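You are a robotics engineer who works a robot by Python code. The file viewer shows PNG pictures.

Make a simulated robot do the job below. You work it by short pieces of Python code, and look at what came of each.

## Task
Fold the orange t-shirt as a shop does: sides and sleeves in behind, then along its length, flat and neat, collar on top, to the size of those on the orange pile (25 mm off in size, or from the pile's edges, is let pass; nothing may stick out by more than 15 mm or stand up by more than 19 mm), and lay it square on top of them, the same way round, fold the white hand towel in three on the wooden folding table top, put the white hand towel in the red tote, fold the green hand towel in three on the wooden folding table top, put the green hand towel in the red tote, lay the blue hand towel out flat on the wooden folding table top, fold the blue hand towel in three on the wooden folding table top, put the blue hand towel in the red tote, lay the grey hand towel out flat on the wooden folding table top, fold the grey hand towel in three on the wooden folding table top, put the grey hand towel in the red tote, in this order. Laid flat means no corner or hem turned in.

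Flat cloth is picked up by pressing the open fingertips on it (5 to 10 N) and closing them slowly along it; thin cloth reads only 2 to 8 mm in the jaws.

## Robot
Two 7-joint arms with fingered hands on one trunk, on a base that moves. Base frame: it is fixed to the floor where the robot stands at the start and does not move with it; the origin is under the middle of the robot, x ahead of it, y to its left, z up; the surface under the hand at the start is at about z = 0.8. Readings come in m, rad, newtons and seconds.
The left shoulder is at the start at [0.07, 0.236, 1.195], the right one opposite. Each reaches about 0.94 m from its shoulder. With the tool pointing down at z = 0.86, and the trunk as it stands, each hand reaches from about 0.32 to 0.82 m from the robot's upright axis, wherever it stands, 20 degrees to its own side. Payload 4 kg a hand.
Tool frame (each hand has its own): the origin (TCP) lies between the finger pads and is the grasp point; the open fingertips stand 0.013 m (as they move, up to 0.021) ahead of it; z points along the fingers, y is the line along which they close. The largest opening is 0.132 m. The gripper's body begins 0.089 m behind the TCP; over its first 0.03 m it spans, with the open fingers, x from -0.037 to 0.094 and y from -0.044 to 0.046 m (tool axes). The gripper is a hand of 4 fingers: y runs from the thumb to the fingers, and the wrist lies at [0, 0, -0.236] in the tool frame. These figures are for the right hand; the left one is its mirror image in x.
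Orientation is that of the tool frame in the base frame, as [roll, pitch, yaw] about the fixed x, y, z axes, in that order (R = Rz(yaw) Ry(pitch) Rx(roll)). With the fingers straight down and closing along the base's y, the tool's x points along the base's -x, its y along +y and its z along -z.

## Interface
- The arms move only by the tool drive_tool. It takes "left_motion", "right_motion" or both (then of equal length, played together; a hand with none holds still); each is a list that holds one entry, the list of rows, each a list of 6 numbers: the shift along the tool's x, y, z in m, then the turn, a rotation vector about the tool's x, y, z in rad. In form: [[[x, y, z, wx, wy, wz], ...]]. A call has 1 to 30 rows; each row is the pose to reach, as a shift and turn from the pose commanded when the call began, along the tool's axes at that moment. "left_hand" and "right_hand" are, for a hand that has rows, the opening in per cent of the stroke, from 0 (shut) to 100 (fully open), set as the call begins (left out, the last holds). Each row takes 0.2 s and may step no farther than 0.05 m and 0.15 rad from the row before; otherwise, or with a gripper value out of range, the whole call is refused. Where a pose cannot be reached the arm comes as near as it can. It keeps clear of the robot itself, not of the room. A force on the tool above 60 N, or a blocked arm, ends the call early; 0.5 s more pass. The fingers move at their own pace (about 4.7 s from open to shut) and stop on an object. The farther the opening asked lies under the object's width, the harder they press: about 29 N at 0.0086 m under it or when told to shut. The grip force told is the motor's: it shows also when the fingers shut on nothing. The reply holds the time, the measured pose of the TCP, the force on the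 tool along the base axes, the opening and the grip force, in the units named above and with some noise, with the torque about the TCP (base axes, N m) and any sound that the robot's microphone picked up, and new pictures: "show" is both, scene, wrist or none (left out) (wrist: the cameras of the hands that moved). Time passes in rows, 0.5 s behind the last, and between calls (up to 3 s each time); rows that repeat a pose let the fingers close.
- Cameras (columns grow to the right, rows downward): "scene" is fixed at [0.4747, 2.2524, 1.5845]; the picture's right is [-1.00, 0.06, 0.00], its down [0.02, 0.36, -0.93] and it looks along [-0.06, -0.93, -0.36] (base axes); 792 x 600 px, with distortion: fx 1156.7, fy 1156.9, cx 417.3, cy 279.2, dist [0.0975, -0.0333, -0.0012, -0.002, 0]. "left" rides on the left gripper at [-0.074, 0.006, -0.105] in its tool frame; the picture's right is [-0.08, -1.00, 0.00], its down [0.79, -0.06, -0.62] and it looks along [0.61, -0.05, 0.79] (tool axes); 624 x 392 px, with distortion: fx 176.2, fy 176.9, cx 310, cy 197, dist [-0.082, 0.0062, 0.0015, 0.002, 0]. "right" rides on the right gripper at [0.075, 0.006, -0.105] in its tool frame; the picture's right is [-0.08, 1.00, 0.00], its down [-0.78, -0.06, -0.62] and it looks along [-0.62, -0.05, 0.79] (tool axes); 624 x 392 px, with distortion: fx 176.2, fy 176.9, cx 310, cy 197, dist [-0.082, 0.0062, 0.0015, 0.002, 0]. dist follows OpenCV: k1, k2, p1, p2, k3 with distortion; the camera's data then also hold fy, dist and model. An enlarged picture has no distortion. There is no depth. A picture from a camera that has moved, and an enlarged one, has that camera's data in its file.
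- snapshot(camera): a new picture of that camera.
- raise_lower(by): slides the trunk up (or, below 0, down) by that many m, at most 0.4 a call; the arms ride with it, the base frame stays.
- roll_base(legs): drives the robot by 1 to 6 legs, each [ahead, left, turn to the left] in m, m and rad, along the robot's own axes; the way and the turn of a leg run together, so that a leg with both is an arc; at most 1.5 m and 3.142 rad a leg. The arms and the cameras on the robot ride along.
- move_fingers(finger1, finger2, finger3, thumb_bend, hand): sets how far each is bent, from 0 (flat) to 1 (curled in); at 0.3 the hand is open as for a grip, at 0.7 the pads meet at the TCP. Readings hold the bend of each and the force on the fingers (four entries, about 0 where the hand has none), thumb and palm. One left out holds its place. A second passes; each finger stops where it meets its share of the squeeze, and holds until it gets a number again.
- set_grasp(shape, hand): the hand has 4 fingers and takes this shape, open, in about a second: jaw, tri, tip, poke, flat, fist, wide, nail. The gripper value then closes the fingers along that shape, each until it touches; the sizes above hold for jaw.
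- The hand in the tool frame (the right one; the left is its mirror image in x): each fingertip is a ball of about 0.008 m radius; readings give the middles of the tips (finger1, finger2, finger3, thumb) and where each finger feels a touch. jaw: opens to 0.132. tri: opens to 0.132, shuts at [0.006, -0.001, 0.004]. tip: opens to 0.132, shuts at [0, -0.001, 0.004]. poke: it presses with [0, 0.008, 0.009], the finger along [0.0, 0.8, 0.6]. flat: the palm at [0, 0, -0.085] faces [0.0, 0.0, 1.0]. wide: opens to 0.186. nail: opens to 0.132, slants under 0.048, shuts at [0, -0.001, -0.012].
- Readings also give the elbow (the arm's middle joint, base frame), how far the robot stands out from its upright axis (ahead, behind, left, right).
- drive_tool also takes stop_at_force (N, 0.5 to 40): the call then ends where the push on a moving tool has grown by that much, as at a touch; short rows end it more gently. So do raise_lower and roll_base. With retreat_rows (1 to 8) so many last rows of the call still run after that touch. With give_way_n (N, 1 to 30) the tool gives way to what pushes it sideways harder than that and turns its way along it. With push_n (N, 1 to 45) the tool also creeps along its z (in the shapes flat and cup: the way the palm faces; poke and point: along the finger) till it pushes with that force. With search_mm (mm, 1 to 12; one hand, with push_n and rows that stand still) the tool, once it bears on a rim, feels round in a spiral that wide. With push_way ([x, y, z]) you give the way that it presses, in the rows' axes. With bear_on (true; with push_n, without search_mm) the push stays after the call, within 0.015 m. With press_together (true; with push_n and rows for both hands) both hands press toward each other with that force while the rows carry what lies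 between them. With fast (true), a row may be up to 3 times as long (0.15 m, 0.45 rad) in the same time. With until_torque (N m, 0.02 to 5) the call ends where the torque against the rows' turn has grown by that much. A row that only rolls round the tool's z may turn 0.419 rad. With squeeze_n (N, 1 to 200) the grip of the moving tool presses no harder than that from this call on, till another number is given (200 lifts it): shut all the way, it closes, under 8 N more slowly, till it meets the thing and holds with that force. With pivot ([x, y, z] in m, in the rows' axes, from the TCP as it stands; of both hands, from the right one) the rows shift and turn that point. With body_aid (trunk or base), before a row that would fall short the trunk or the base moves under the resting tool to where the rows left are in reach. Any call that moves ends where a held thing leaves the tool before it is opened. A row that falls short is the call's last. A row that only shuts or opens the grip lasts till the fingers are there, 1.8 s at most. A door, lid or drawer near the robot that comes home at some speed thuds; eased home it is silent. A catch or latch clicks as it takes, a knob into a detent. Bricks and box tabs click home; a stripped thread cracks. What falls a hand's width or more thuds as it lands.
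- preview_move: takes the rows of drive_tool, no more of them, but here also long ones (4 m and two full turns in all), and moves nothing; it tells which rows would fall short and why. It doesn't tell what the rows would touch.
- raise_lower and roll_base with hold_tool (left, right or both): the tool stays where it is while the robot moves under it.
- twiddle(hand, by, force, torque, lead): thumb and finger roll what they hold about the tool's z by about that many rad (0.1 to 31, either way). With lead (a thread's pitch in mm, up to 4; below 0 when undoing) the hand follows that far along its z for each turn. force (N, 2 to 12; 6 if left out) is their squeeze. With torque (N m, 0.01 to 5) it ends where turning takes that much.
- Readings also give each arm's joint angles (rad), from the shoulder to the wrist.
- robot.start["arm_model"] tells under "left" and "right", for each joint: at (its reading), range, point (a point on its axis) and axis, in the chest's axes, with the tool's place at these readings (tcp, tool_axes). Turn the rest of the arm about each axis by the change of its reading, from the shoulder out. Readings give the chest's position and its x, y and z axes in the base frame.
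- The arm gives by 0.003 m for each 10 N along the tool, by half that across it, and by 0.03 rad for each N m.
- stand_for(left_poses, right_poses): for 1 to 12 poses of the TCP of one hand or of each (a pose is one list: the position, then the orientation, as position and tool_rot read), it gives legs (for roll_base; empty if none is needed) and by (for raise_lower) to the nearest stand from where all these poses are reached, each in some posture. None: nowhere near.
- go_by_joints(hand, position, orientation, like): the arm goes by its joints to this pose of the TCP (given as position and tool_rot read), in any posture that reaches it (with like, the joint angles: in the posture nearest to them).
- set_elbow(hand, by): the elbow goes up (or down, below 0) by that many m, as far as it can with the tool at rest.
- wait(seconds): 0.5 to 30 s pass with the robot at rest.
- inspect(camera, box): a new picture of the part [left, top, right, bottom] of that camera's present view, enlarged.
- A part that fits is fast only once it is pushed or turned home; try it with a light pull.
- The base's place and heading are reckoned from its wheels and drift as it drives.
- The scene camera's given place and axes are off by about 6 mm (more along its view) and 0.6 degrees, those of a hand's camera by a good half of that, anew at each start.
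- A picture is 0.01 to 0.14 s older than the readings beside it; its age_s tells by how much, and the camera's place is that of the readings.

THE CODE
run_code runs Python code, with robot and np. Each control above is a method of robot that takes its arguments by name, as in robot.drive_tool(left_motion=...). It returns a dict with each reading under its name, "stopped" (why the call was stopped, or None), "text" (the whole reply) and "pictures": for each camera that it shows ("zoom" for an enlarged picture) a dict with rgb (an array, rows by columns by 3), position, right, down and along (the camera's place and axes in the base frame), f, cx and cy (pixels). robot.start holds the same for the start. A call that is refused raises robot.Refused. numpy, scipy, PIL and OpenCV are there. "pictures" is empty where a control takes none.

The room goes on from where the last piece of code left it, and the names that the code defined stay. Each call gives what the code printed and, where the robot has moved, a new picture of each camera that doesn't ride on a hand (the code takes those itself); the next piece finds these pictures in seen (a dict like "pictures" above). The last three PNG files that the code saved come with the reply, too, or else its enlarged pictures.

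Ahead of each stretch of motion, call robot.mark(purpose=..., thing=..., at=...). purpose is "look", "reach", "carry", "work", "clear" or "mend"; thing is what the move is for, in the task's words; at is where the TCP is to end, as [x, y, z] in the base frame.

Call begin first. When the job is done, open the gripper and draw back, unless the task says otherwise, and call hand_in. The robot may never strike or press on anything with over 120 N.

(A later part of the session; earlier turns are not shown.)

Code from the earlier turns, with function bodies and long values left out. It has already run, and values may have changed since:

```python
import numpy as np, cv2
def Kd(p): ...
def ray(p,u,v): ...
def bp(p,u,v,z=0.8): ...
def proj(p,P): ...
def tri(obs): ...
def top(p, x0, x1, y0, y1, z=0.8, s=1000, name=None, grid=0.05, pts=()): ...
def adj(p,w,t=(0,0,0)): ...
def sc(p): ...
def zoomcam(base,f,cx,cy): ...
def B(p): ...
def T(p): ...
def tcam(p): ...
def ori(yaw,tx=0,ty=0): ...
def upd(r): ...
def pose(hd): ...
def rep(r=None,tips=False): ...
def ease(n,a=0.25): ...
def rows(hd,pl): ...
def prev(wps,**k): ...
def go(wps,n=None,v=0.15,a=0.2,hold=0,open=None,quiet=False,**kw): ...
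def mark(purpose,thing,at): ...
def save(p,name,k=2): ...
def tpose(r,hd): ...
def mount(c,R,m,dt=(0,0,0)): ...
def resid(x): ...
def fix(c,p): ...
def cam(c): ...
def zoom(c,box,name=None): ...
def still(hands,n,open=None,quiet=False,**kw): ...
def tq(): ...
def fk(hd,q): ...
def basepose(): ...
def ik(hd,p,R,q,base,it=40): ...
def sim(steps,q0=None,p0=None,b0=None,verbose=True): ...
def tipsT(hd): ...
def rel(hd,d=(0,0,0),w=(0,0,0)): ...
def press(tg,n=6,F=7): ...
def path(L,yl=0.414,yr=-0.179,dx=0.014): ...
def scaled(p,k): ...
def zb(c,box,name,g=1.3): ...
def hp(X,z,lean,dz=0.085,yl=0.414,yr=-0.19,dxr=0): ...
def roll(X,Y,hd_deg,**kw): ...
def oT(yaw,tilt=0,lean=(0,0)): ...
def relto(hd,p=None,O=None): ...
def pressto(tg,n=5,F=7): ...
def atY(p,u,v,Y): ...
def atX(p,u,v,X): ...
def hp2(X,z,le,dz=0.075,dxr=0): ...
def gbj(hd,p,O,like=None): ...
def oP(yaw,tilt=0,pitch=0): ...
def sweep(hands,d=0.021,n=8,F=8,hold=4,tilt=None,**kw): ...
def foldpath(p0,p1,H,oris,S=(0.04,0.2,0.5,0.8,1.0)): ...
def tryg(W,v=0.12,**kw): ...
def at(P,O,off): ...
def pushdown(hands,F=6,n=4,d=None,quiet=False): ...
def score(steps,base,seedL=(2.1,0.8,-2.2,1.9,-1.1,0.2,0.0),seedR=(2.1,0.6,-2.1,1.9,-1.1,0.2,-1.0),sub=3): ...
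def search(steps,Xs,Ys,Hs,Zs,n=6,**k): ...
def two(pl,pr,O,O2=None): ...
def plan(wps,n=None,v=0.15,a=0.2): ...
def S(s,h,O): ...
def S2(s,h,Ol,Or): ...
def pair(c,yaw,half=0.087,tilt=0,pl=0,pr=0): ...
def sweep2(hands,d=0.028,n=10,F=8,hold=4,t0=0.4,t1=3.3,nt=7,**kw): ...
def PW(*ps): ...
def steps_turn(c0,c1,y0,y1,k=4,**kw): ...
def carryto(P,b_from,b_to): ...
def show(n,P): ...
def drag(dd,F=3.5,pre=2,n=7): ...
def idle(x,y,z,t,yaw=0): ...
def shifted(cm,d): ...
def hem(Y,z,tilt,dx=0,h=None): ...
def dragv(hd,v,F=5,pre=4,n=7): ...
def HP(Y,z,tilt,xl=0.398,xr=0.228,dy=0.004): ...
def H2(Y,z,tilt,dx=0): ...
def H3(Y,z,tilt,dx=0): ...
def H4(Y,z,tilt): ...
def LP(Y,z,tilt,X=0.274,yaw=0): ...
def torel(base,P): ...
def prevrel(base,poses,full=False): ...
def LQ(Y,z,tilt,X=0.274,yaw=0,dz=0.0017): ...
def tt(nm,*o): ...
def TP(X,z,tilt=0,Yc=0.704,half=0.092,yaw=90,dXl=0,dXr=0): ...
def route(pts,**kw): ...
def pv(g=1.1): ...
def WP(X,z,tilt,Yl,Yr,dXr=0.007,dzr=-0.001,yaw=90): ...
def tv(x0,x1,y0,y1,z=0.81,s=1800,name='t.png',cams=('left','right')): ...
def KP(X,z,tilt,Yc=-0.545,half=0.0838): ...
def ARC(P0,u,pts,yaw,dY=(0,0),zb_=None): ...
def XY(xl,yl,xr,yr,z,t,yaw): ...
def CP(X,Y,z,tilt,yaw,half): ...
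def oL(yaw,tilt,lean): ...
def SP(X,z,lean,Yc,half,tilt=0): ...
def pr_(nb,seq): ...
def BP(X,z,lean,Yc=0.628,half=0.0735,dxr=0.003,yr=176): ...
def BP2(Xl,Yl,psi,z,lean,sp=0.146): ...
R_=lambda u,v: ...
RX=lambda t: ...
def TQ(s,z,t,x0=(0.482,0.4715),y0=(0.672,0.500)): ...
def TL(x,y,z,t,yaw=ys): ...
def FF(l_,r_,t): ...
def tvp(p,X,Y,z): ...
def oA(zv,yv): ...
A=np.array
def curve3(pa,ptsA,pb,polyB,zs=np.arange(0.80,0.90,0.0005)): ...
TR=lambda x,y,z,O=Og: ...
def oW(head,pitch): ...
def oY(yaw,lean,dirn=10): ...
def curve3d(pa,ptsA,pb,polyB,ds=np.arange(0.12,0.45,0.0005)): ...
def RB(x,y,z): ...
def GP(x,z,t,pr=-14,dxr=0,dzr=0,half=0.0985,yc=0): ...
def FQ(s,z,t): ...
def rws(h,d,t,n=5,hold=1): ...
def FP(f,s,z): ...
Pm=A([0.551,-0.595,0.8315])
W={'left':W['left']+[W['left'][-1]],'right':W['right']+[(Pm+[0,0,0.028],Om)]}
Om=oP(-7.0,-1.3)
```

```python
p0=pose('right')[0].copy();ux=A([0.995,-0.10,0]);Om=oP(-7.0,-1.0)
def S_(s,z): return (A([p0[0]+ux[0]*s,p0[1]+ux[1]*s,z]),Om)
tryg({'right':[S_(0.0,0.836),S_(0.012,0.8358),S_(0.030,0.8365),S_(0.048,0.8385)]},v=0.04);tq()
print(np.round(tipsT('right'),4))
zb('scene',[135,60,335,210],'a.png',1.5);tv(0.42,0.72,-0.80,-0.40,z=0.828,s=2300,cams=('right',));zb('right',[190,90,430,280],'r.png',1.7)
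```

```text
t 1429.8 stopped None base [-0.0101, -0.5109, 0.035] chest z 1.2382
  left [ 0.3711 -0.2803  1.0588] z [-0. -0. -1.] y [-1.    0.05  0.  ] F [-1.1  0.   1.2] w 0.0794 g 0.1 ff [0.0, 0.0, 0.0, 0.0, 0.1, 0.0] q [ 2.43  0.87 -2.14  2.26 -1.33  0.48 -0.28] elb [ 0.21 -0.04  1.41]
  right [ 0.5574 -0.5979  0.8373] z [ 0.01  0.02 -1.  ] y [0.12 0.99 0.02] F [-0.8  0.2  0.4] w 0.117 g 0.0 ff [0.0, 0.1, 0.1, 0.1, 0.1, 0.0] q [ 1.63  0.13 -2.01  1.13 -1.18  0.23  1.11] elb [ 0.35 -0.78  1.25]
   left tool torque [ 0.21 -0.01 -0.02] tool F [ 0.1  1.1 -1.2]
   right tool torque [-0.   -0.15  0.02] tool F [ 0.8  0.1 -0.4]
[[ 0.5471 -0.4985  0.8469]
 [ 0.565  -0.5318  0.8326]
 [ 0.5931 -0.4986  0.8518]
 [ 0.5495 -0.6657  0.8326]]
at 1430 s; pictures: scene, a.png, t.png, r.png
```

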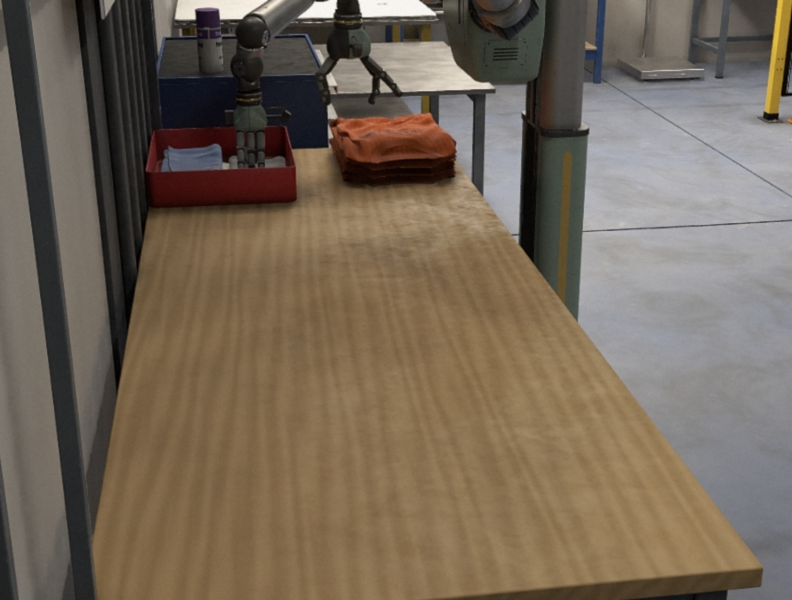

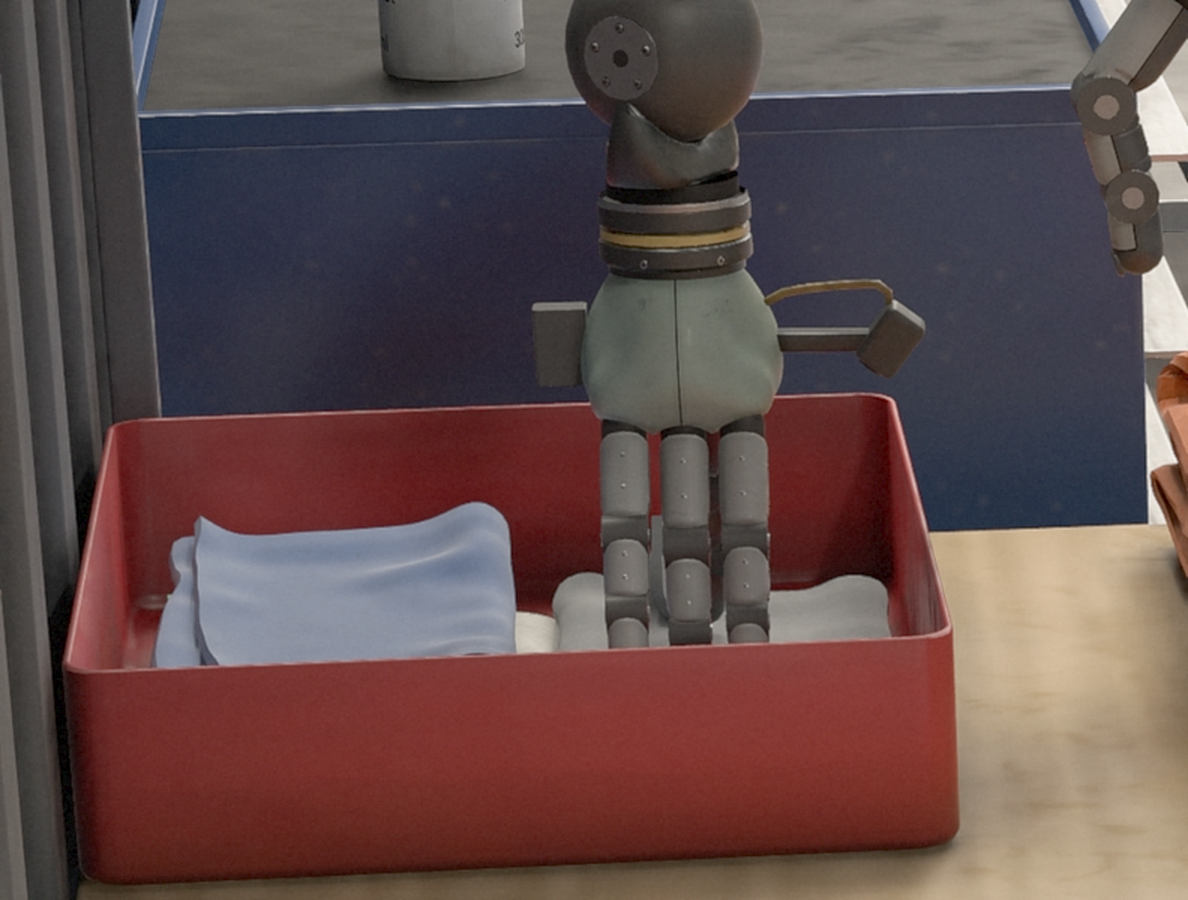

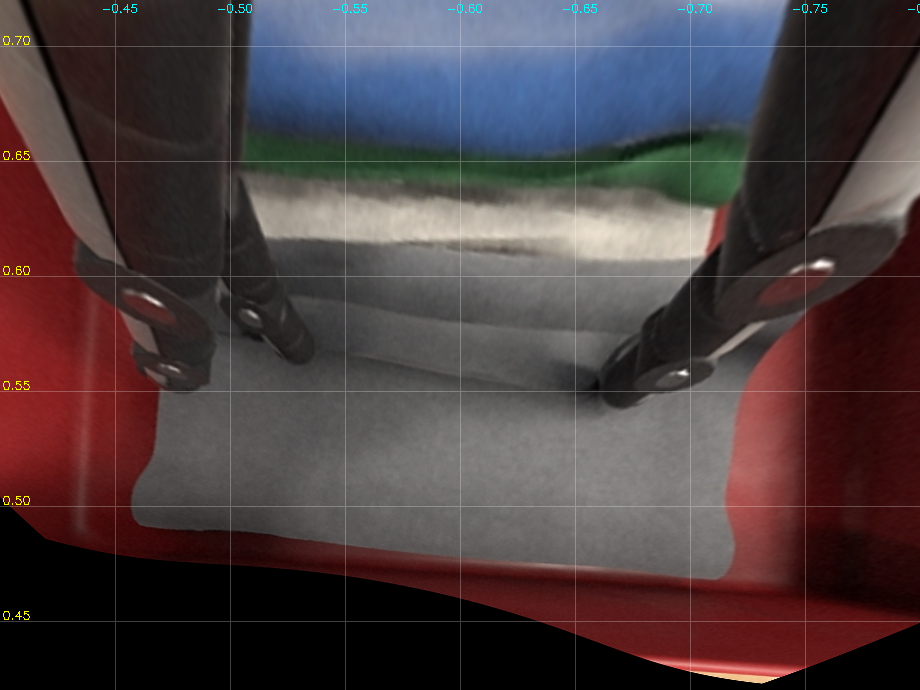

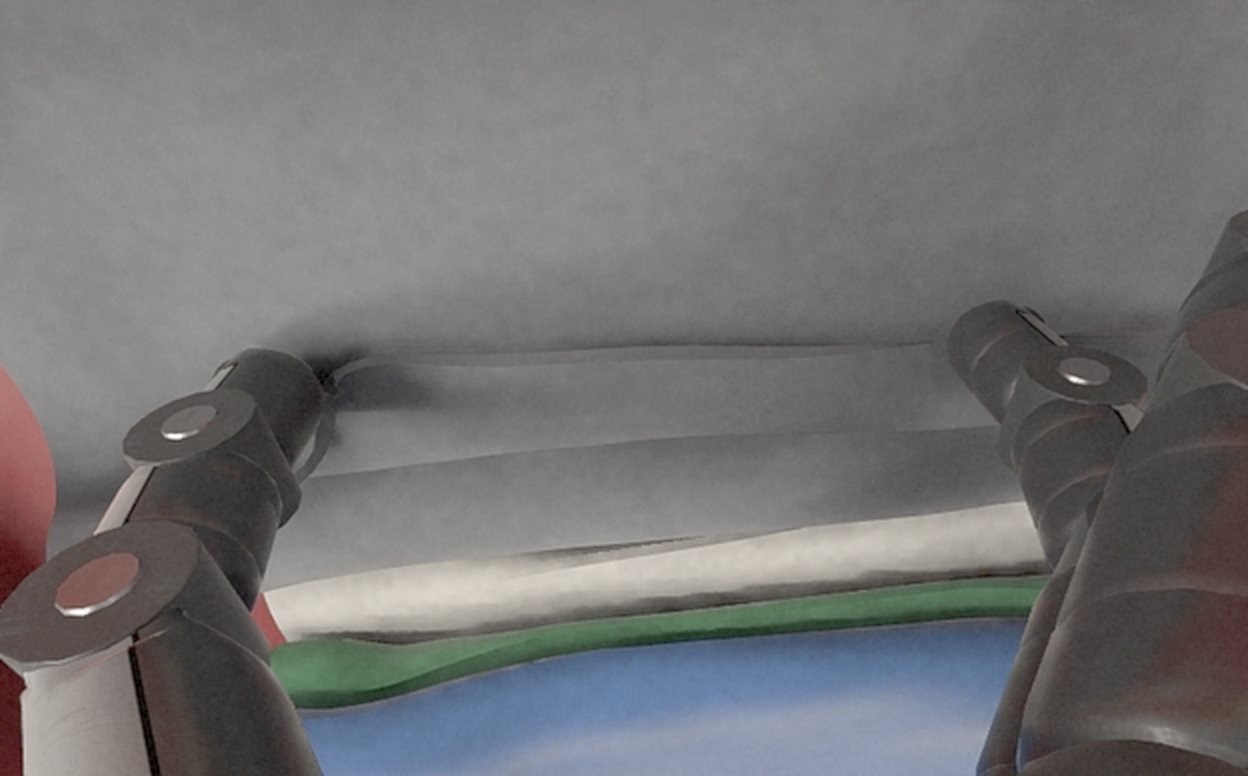

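```python
tryg({'right':[S_(0.062,0.839),S_(0.074,0.843),S_(0.081,0.853),S_(0.078,0.880),S_(0.066,0.925)]},v=0.05);tq()
zb('scene',[135,60,335,210],'a.png',1.5);tv(0.42,0.72,-0.80,-0.40,z=0.828,s=2300,cams=('right',));zb('right',[190,50,430,240],'r.png',1.7)
```

```text
t 1433.1 stopped None base [-0.0101, -0.5109, 0.035] chest z 1.238
  left [ 0.371  -0.2802  1.0588] z [-0. -0. -1.] y [-1.    0.05  0.  ] F [-1.1 -0.1  1.4] w 0.0794 g 0.1 ff [0.0, 0.0, 0.1, 0.0, 0.1, 0.0] q [ 2.43  0.87 -2.14  2.26 -1.33  0.48 -0.28] elb [ 0.21 -0.04  1.41]
  right [ 0.5758 -0.5997  0.9257] z [-0.    0.02 -1.  ] y [0.12 0.99 0.02] F [-0.   0.8  0.2] w 0.117 g 0.0 ff [0.0, 0.0, 0.1, 0.0, 0.1, 0.0] q [ 1.8   0.1  -2.05  1.11 -1.23  0.42  1.1 ] elb [ 0.34 -0.77  1.3 ]
   left tool torque [ 0.22 -0.03 -0.02] tool F [ 0.2  1.1 -1.4]
   right tool torque [ 0.11 -0.05  0.01] tool F [ 0.1  0.8 -0.2]
at 1433 s; pictures: scene, a.png, t.png, r.png
```

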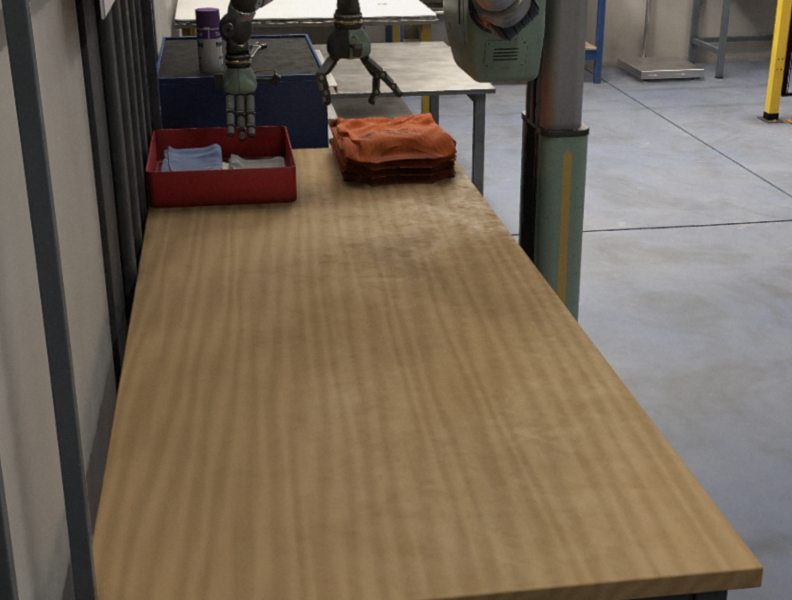

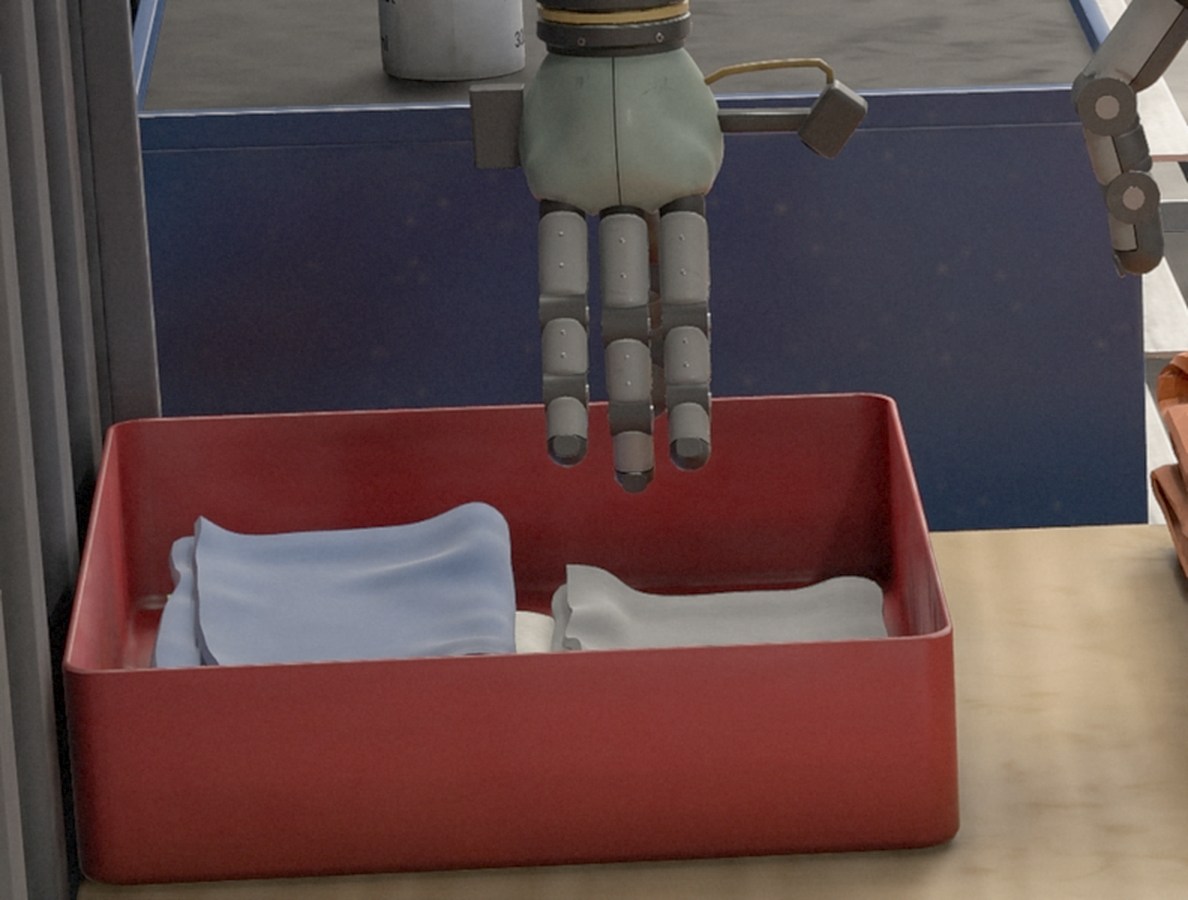

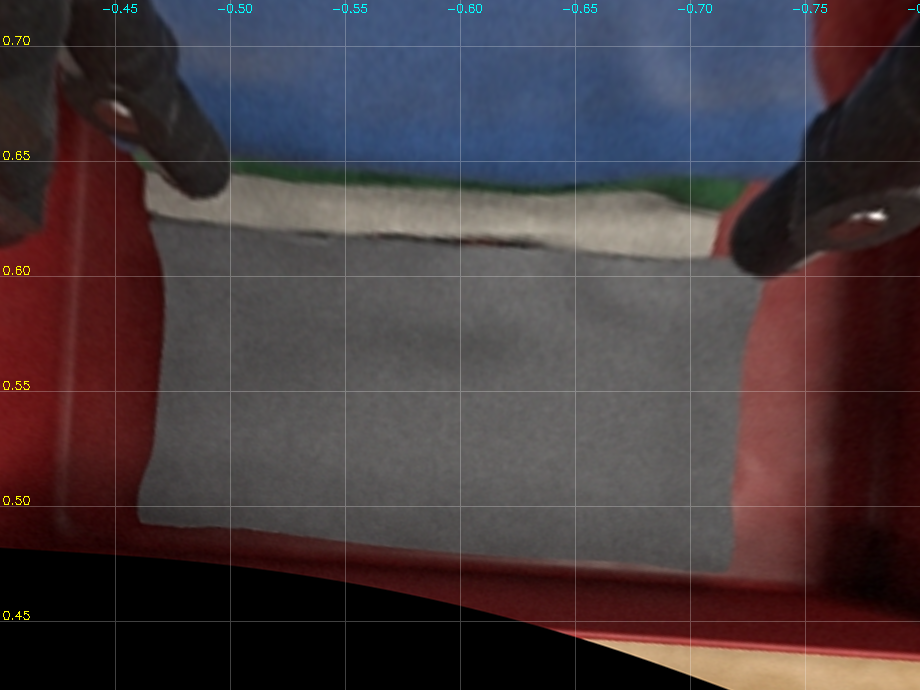

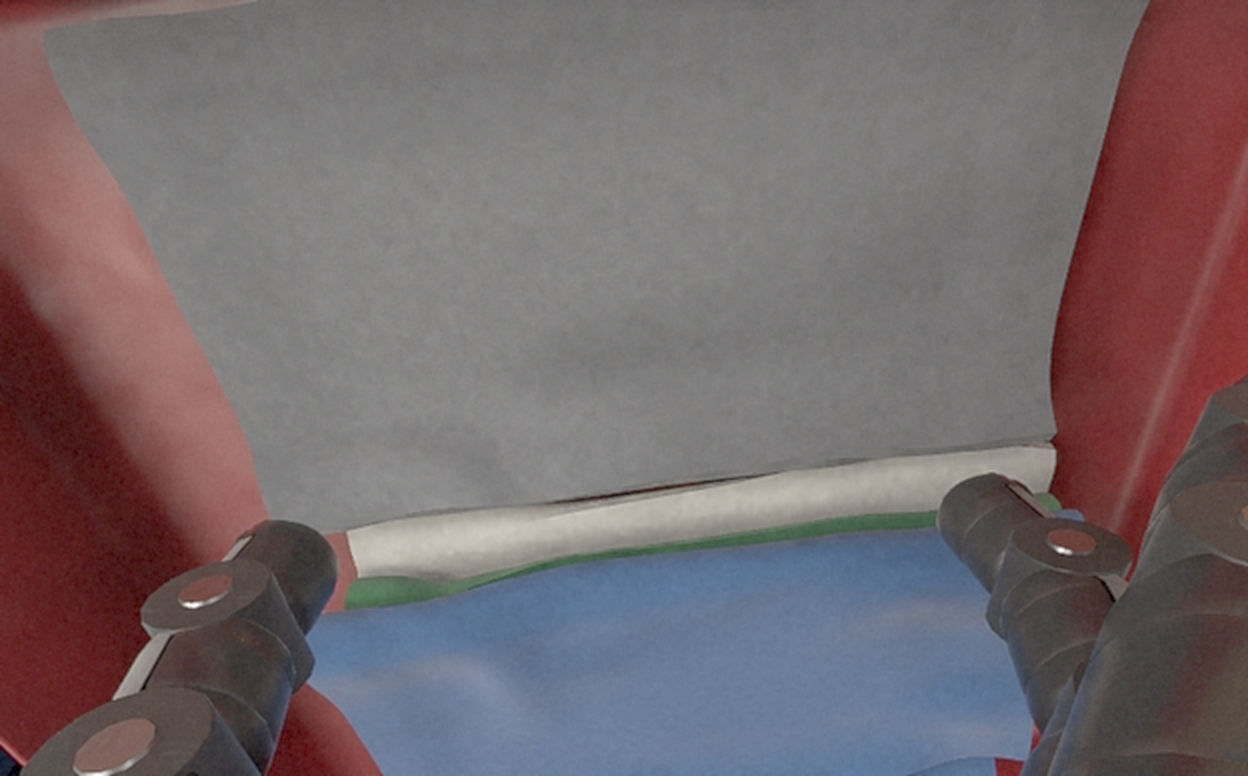

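```python
mark('clear','grey hand towel',[0.42,-0.66,1.08])
pl=pose('left')
tryg({'left':[pl,pl],'right':[(A([0.545,-0.61,1.0]),oP(-7,0)),(A([0.42,-0.66,1.08]),oP(-3,0))]},v=0.13,open=92)
zb('scene',[135,80,475,210],'a.png',1.3)
zb('scene',[315,85,475,198],'b.png',1.3)
tv(-0.02,0.86,-0.95,-0.33,z=0.87,s=1200)
```

```text
t 1435.9 stopped None base [-0.0101, -0.5109, 0.035] chest z 1.238
  left [ 0.3713 -0.2807  1.0587] z [-0. -0. -1.] y [-1.    0.05  0.  ] F [-0.7 -0.1  1.5] w 0.1201 g 0.1 ff [0.0, 0.0, 0.0, 0.0, 0.1, 0.0] q [ 2.42  0.87 -2.15  2.25 -1.33  0.48 -0.28] elb [ 0.21 -0.04  1.41]
  right [ 0.4202 -0.6613  1.0797] z [ 0.  0. -1.] y [0.05 1.   0.  ] F [-0.   0.8  0.2] w 0.1221 g 0.0 ff [0.0, 0.1, 0.0, 0.1, 0.0, 0.1] q [ 2.32  0.47 -2.07  1.93 -1.22  0.57  1.4 ] elb [ 0.24 -0.89  1.45]
at 1436 s; pictures: scene, a.png, b.png, t.png
```

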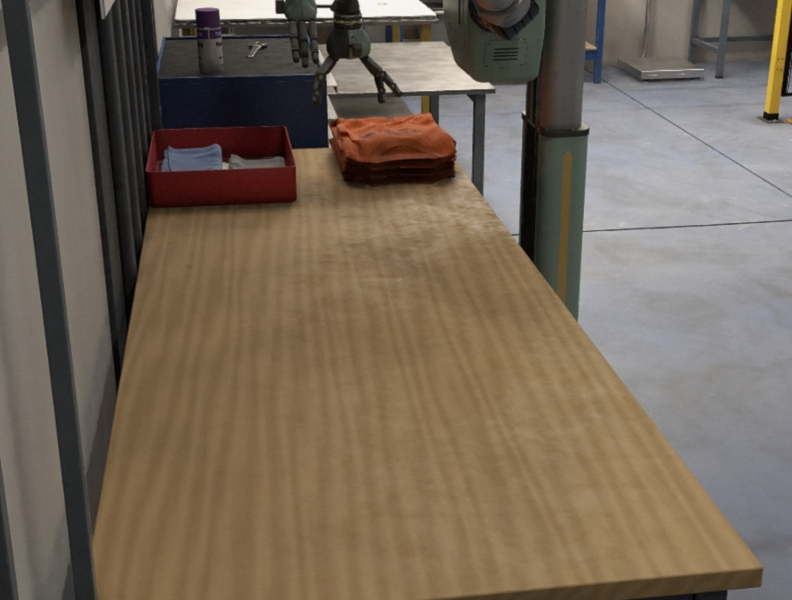

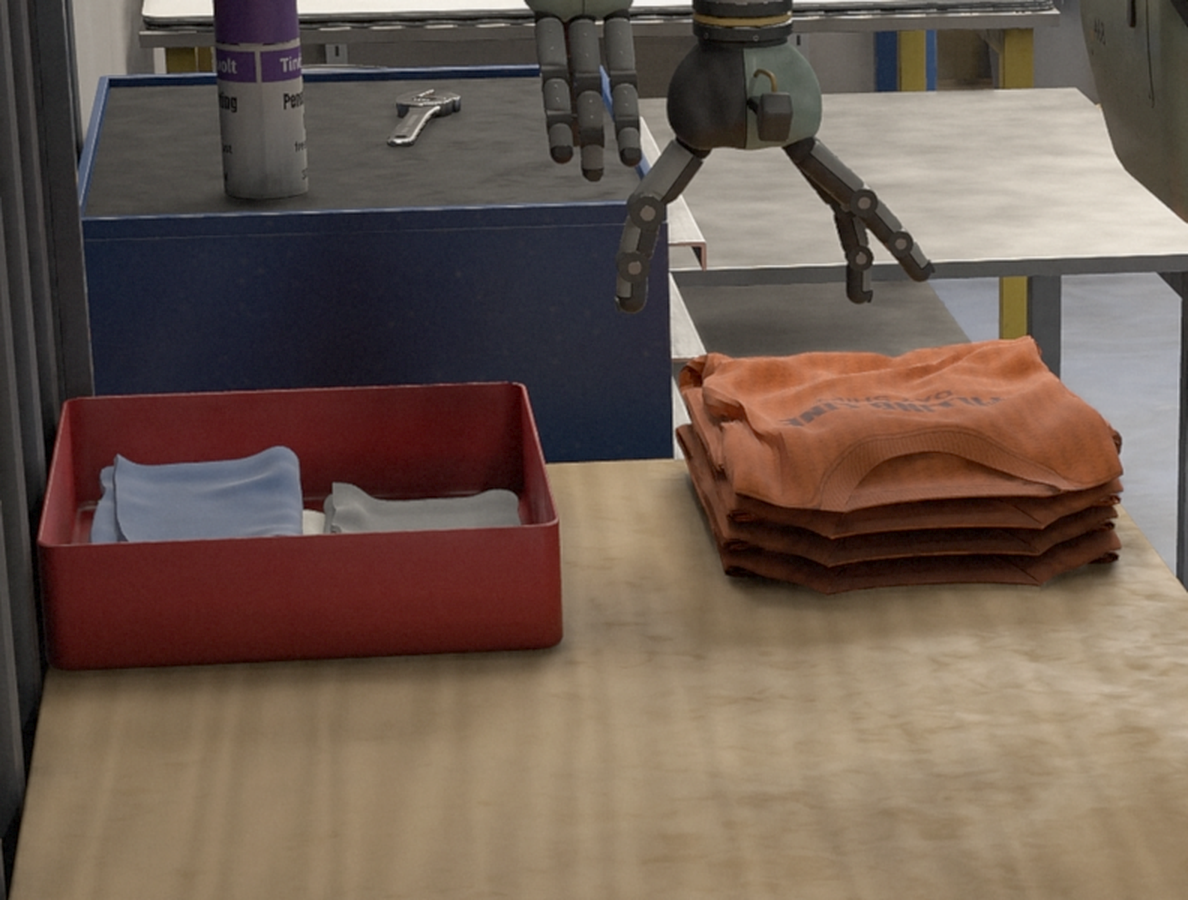

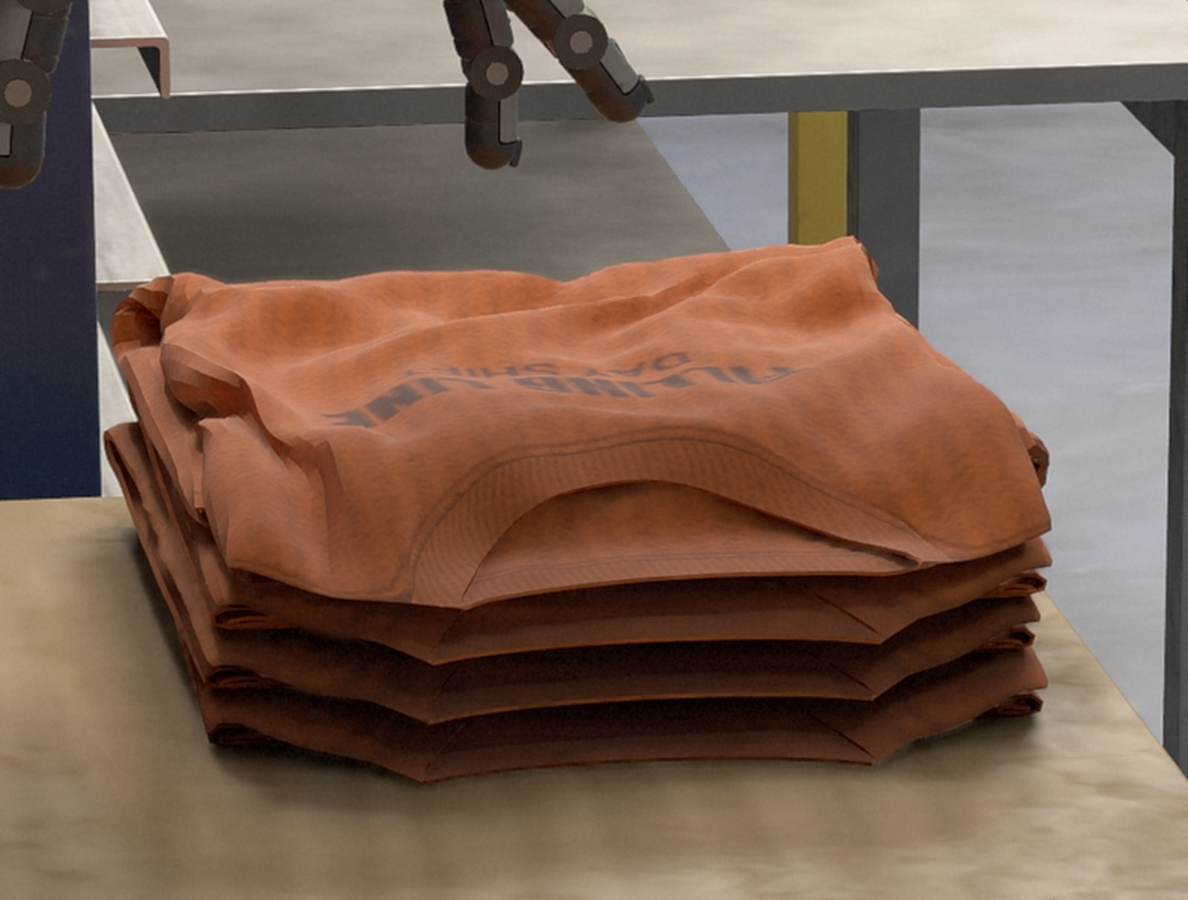

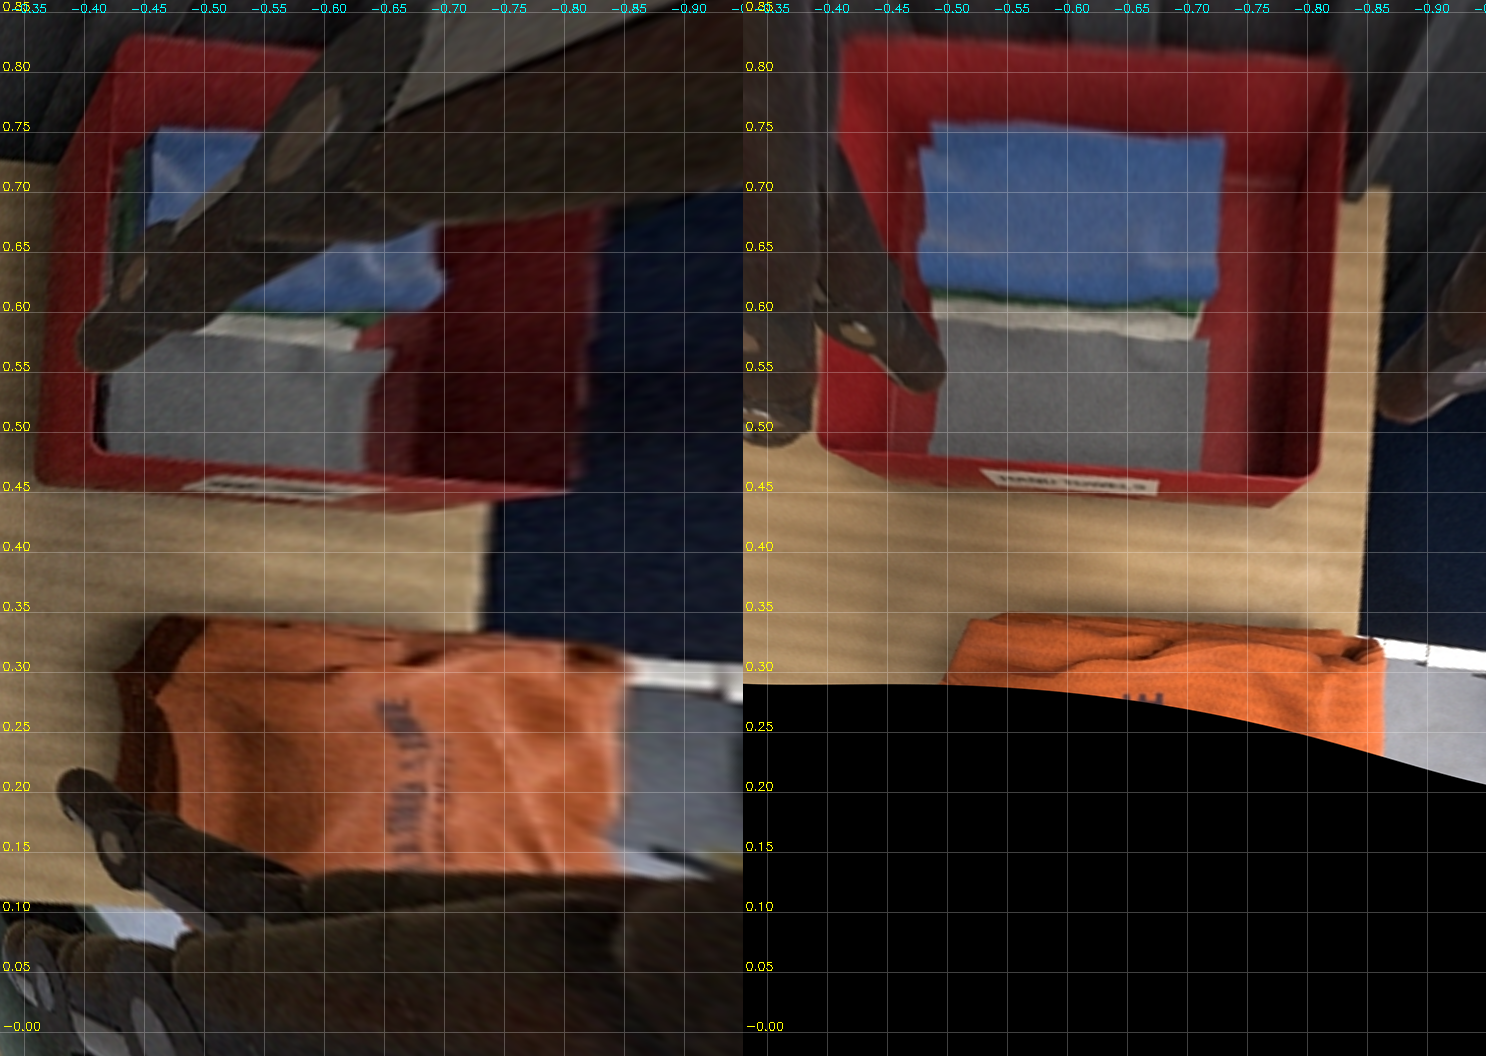

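Request:
hand_in()

```text
Handed in.
```

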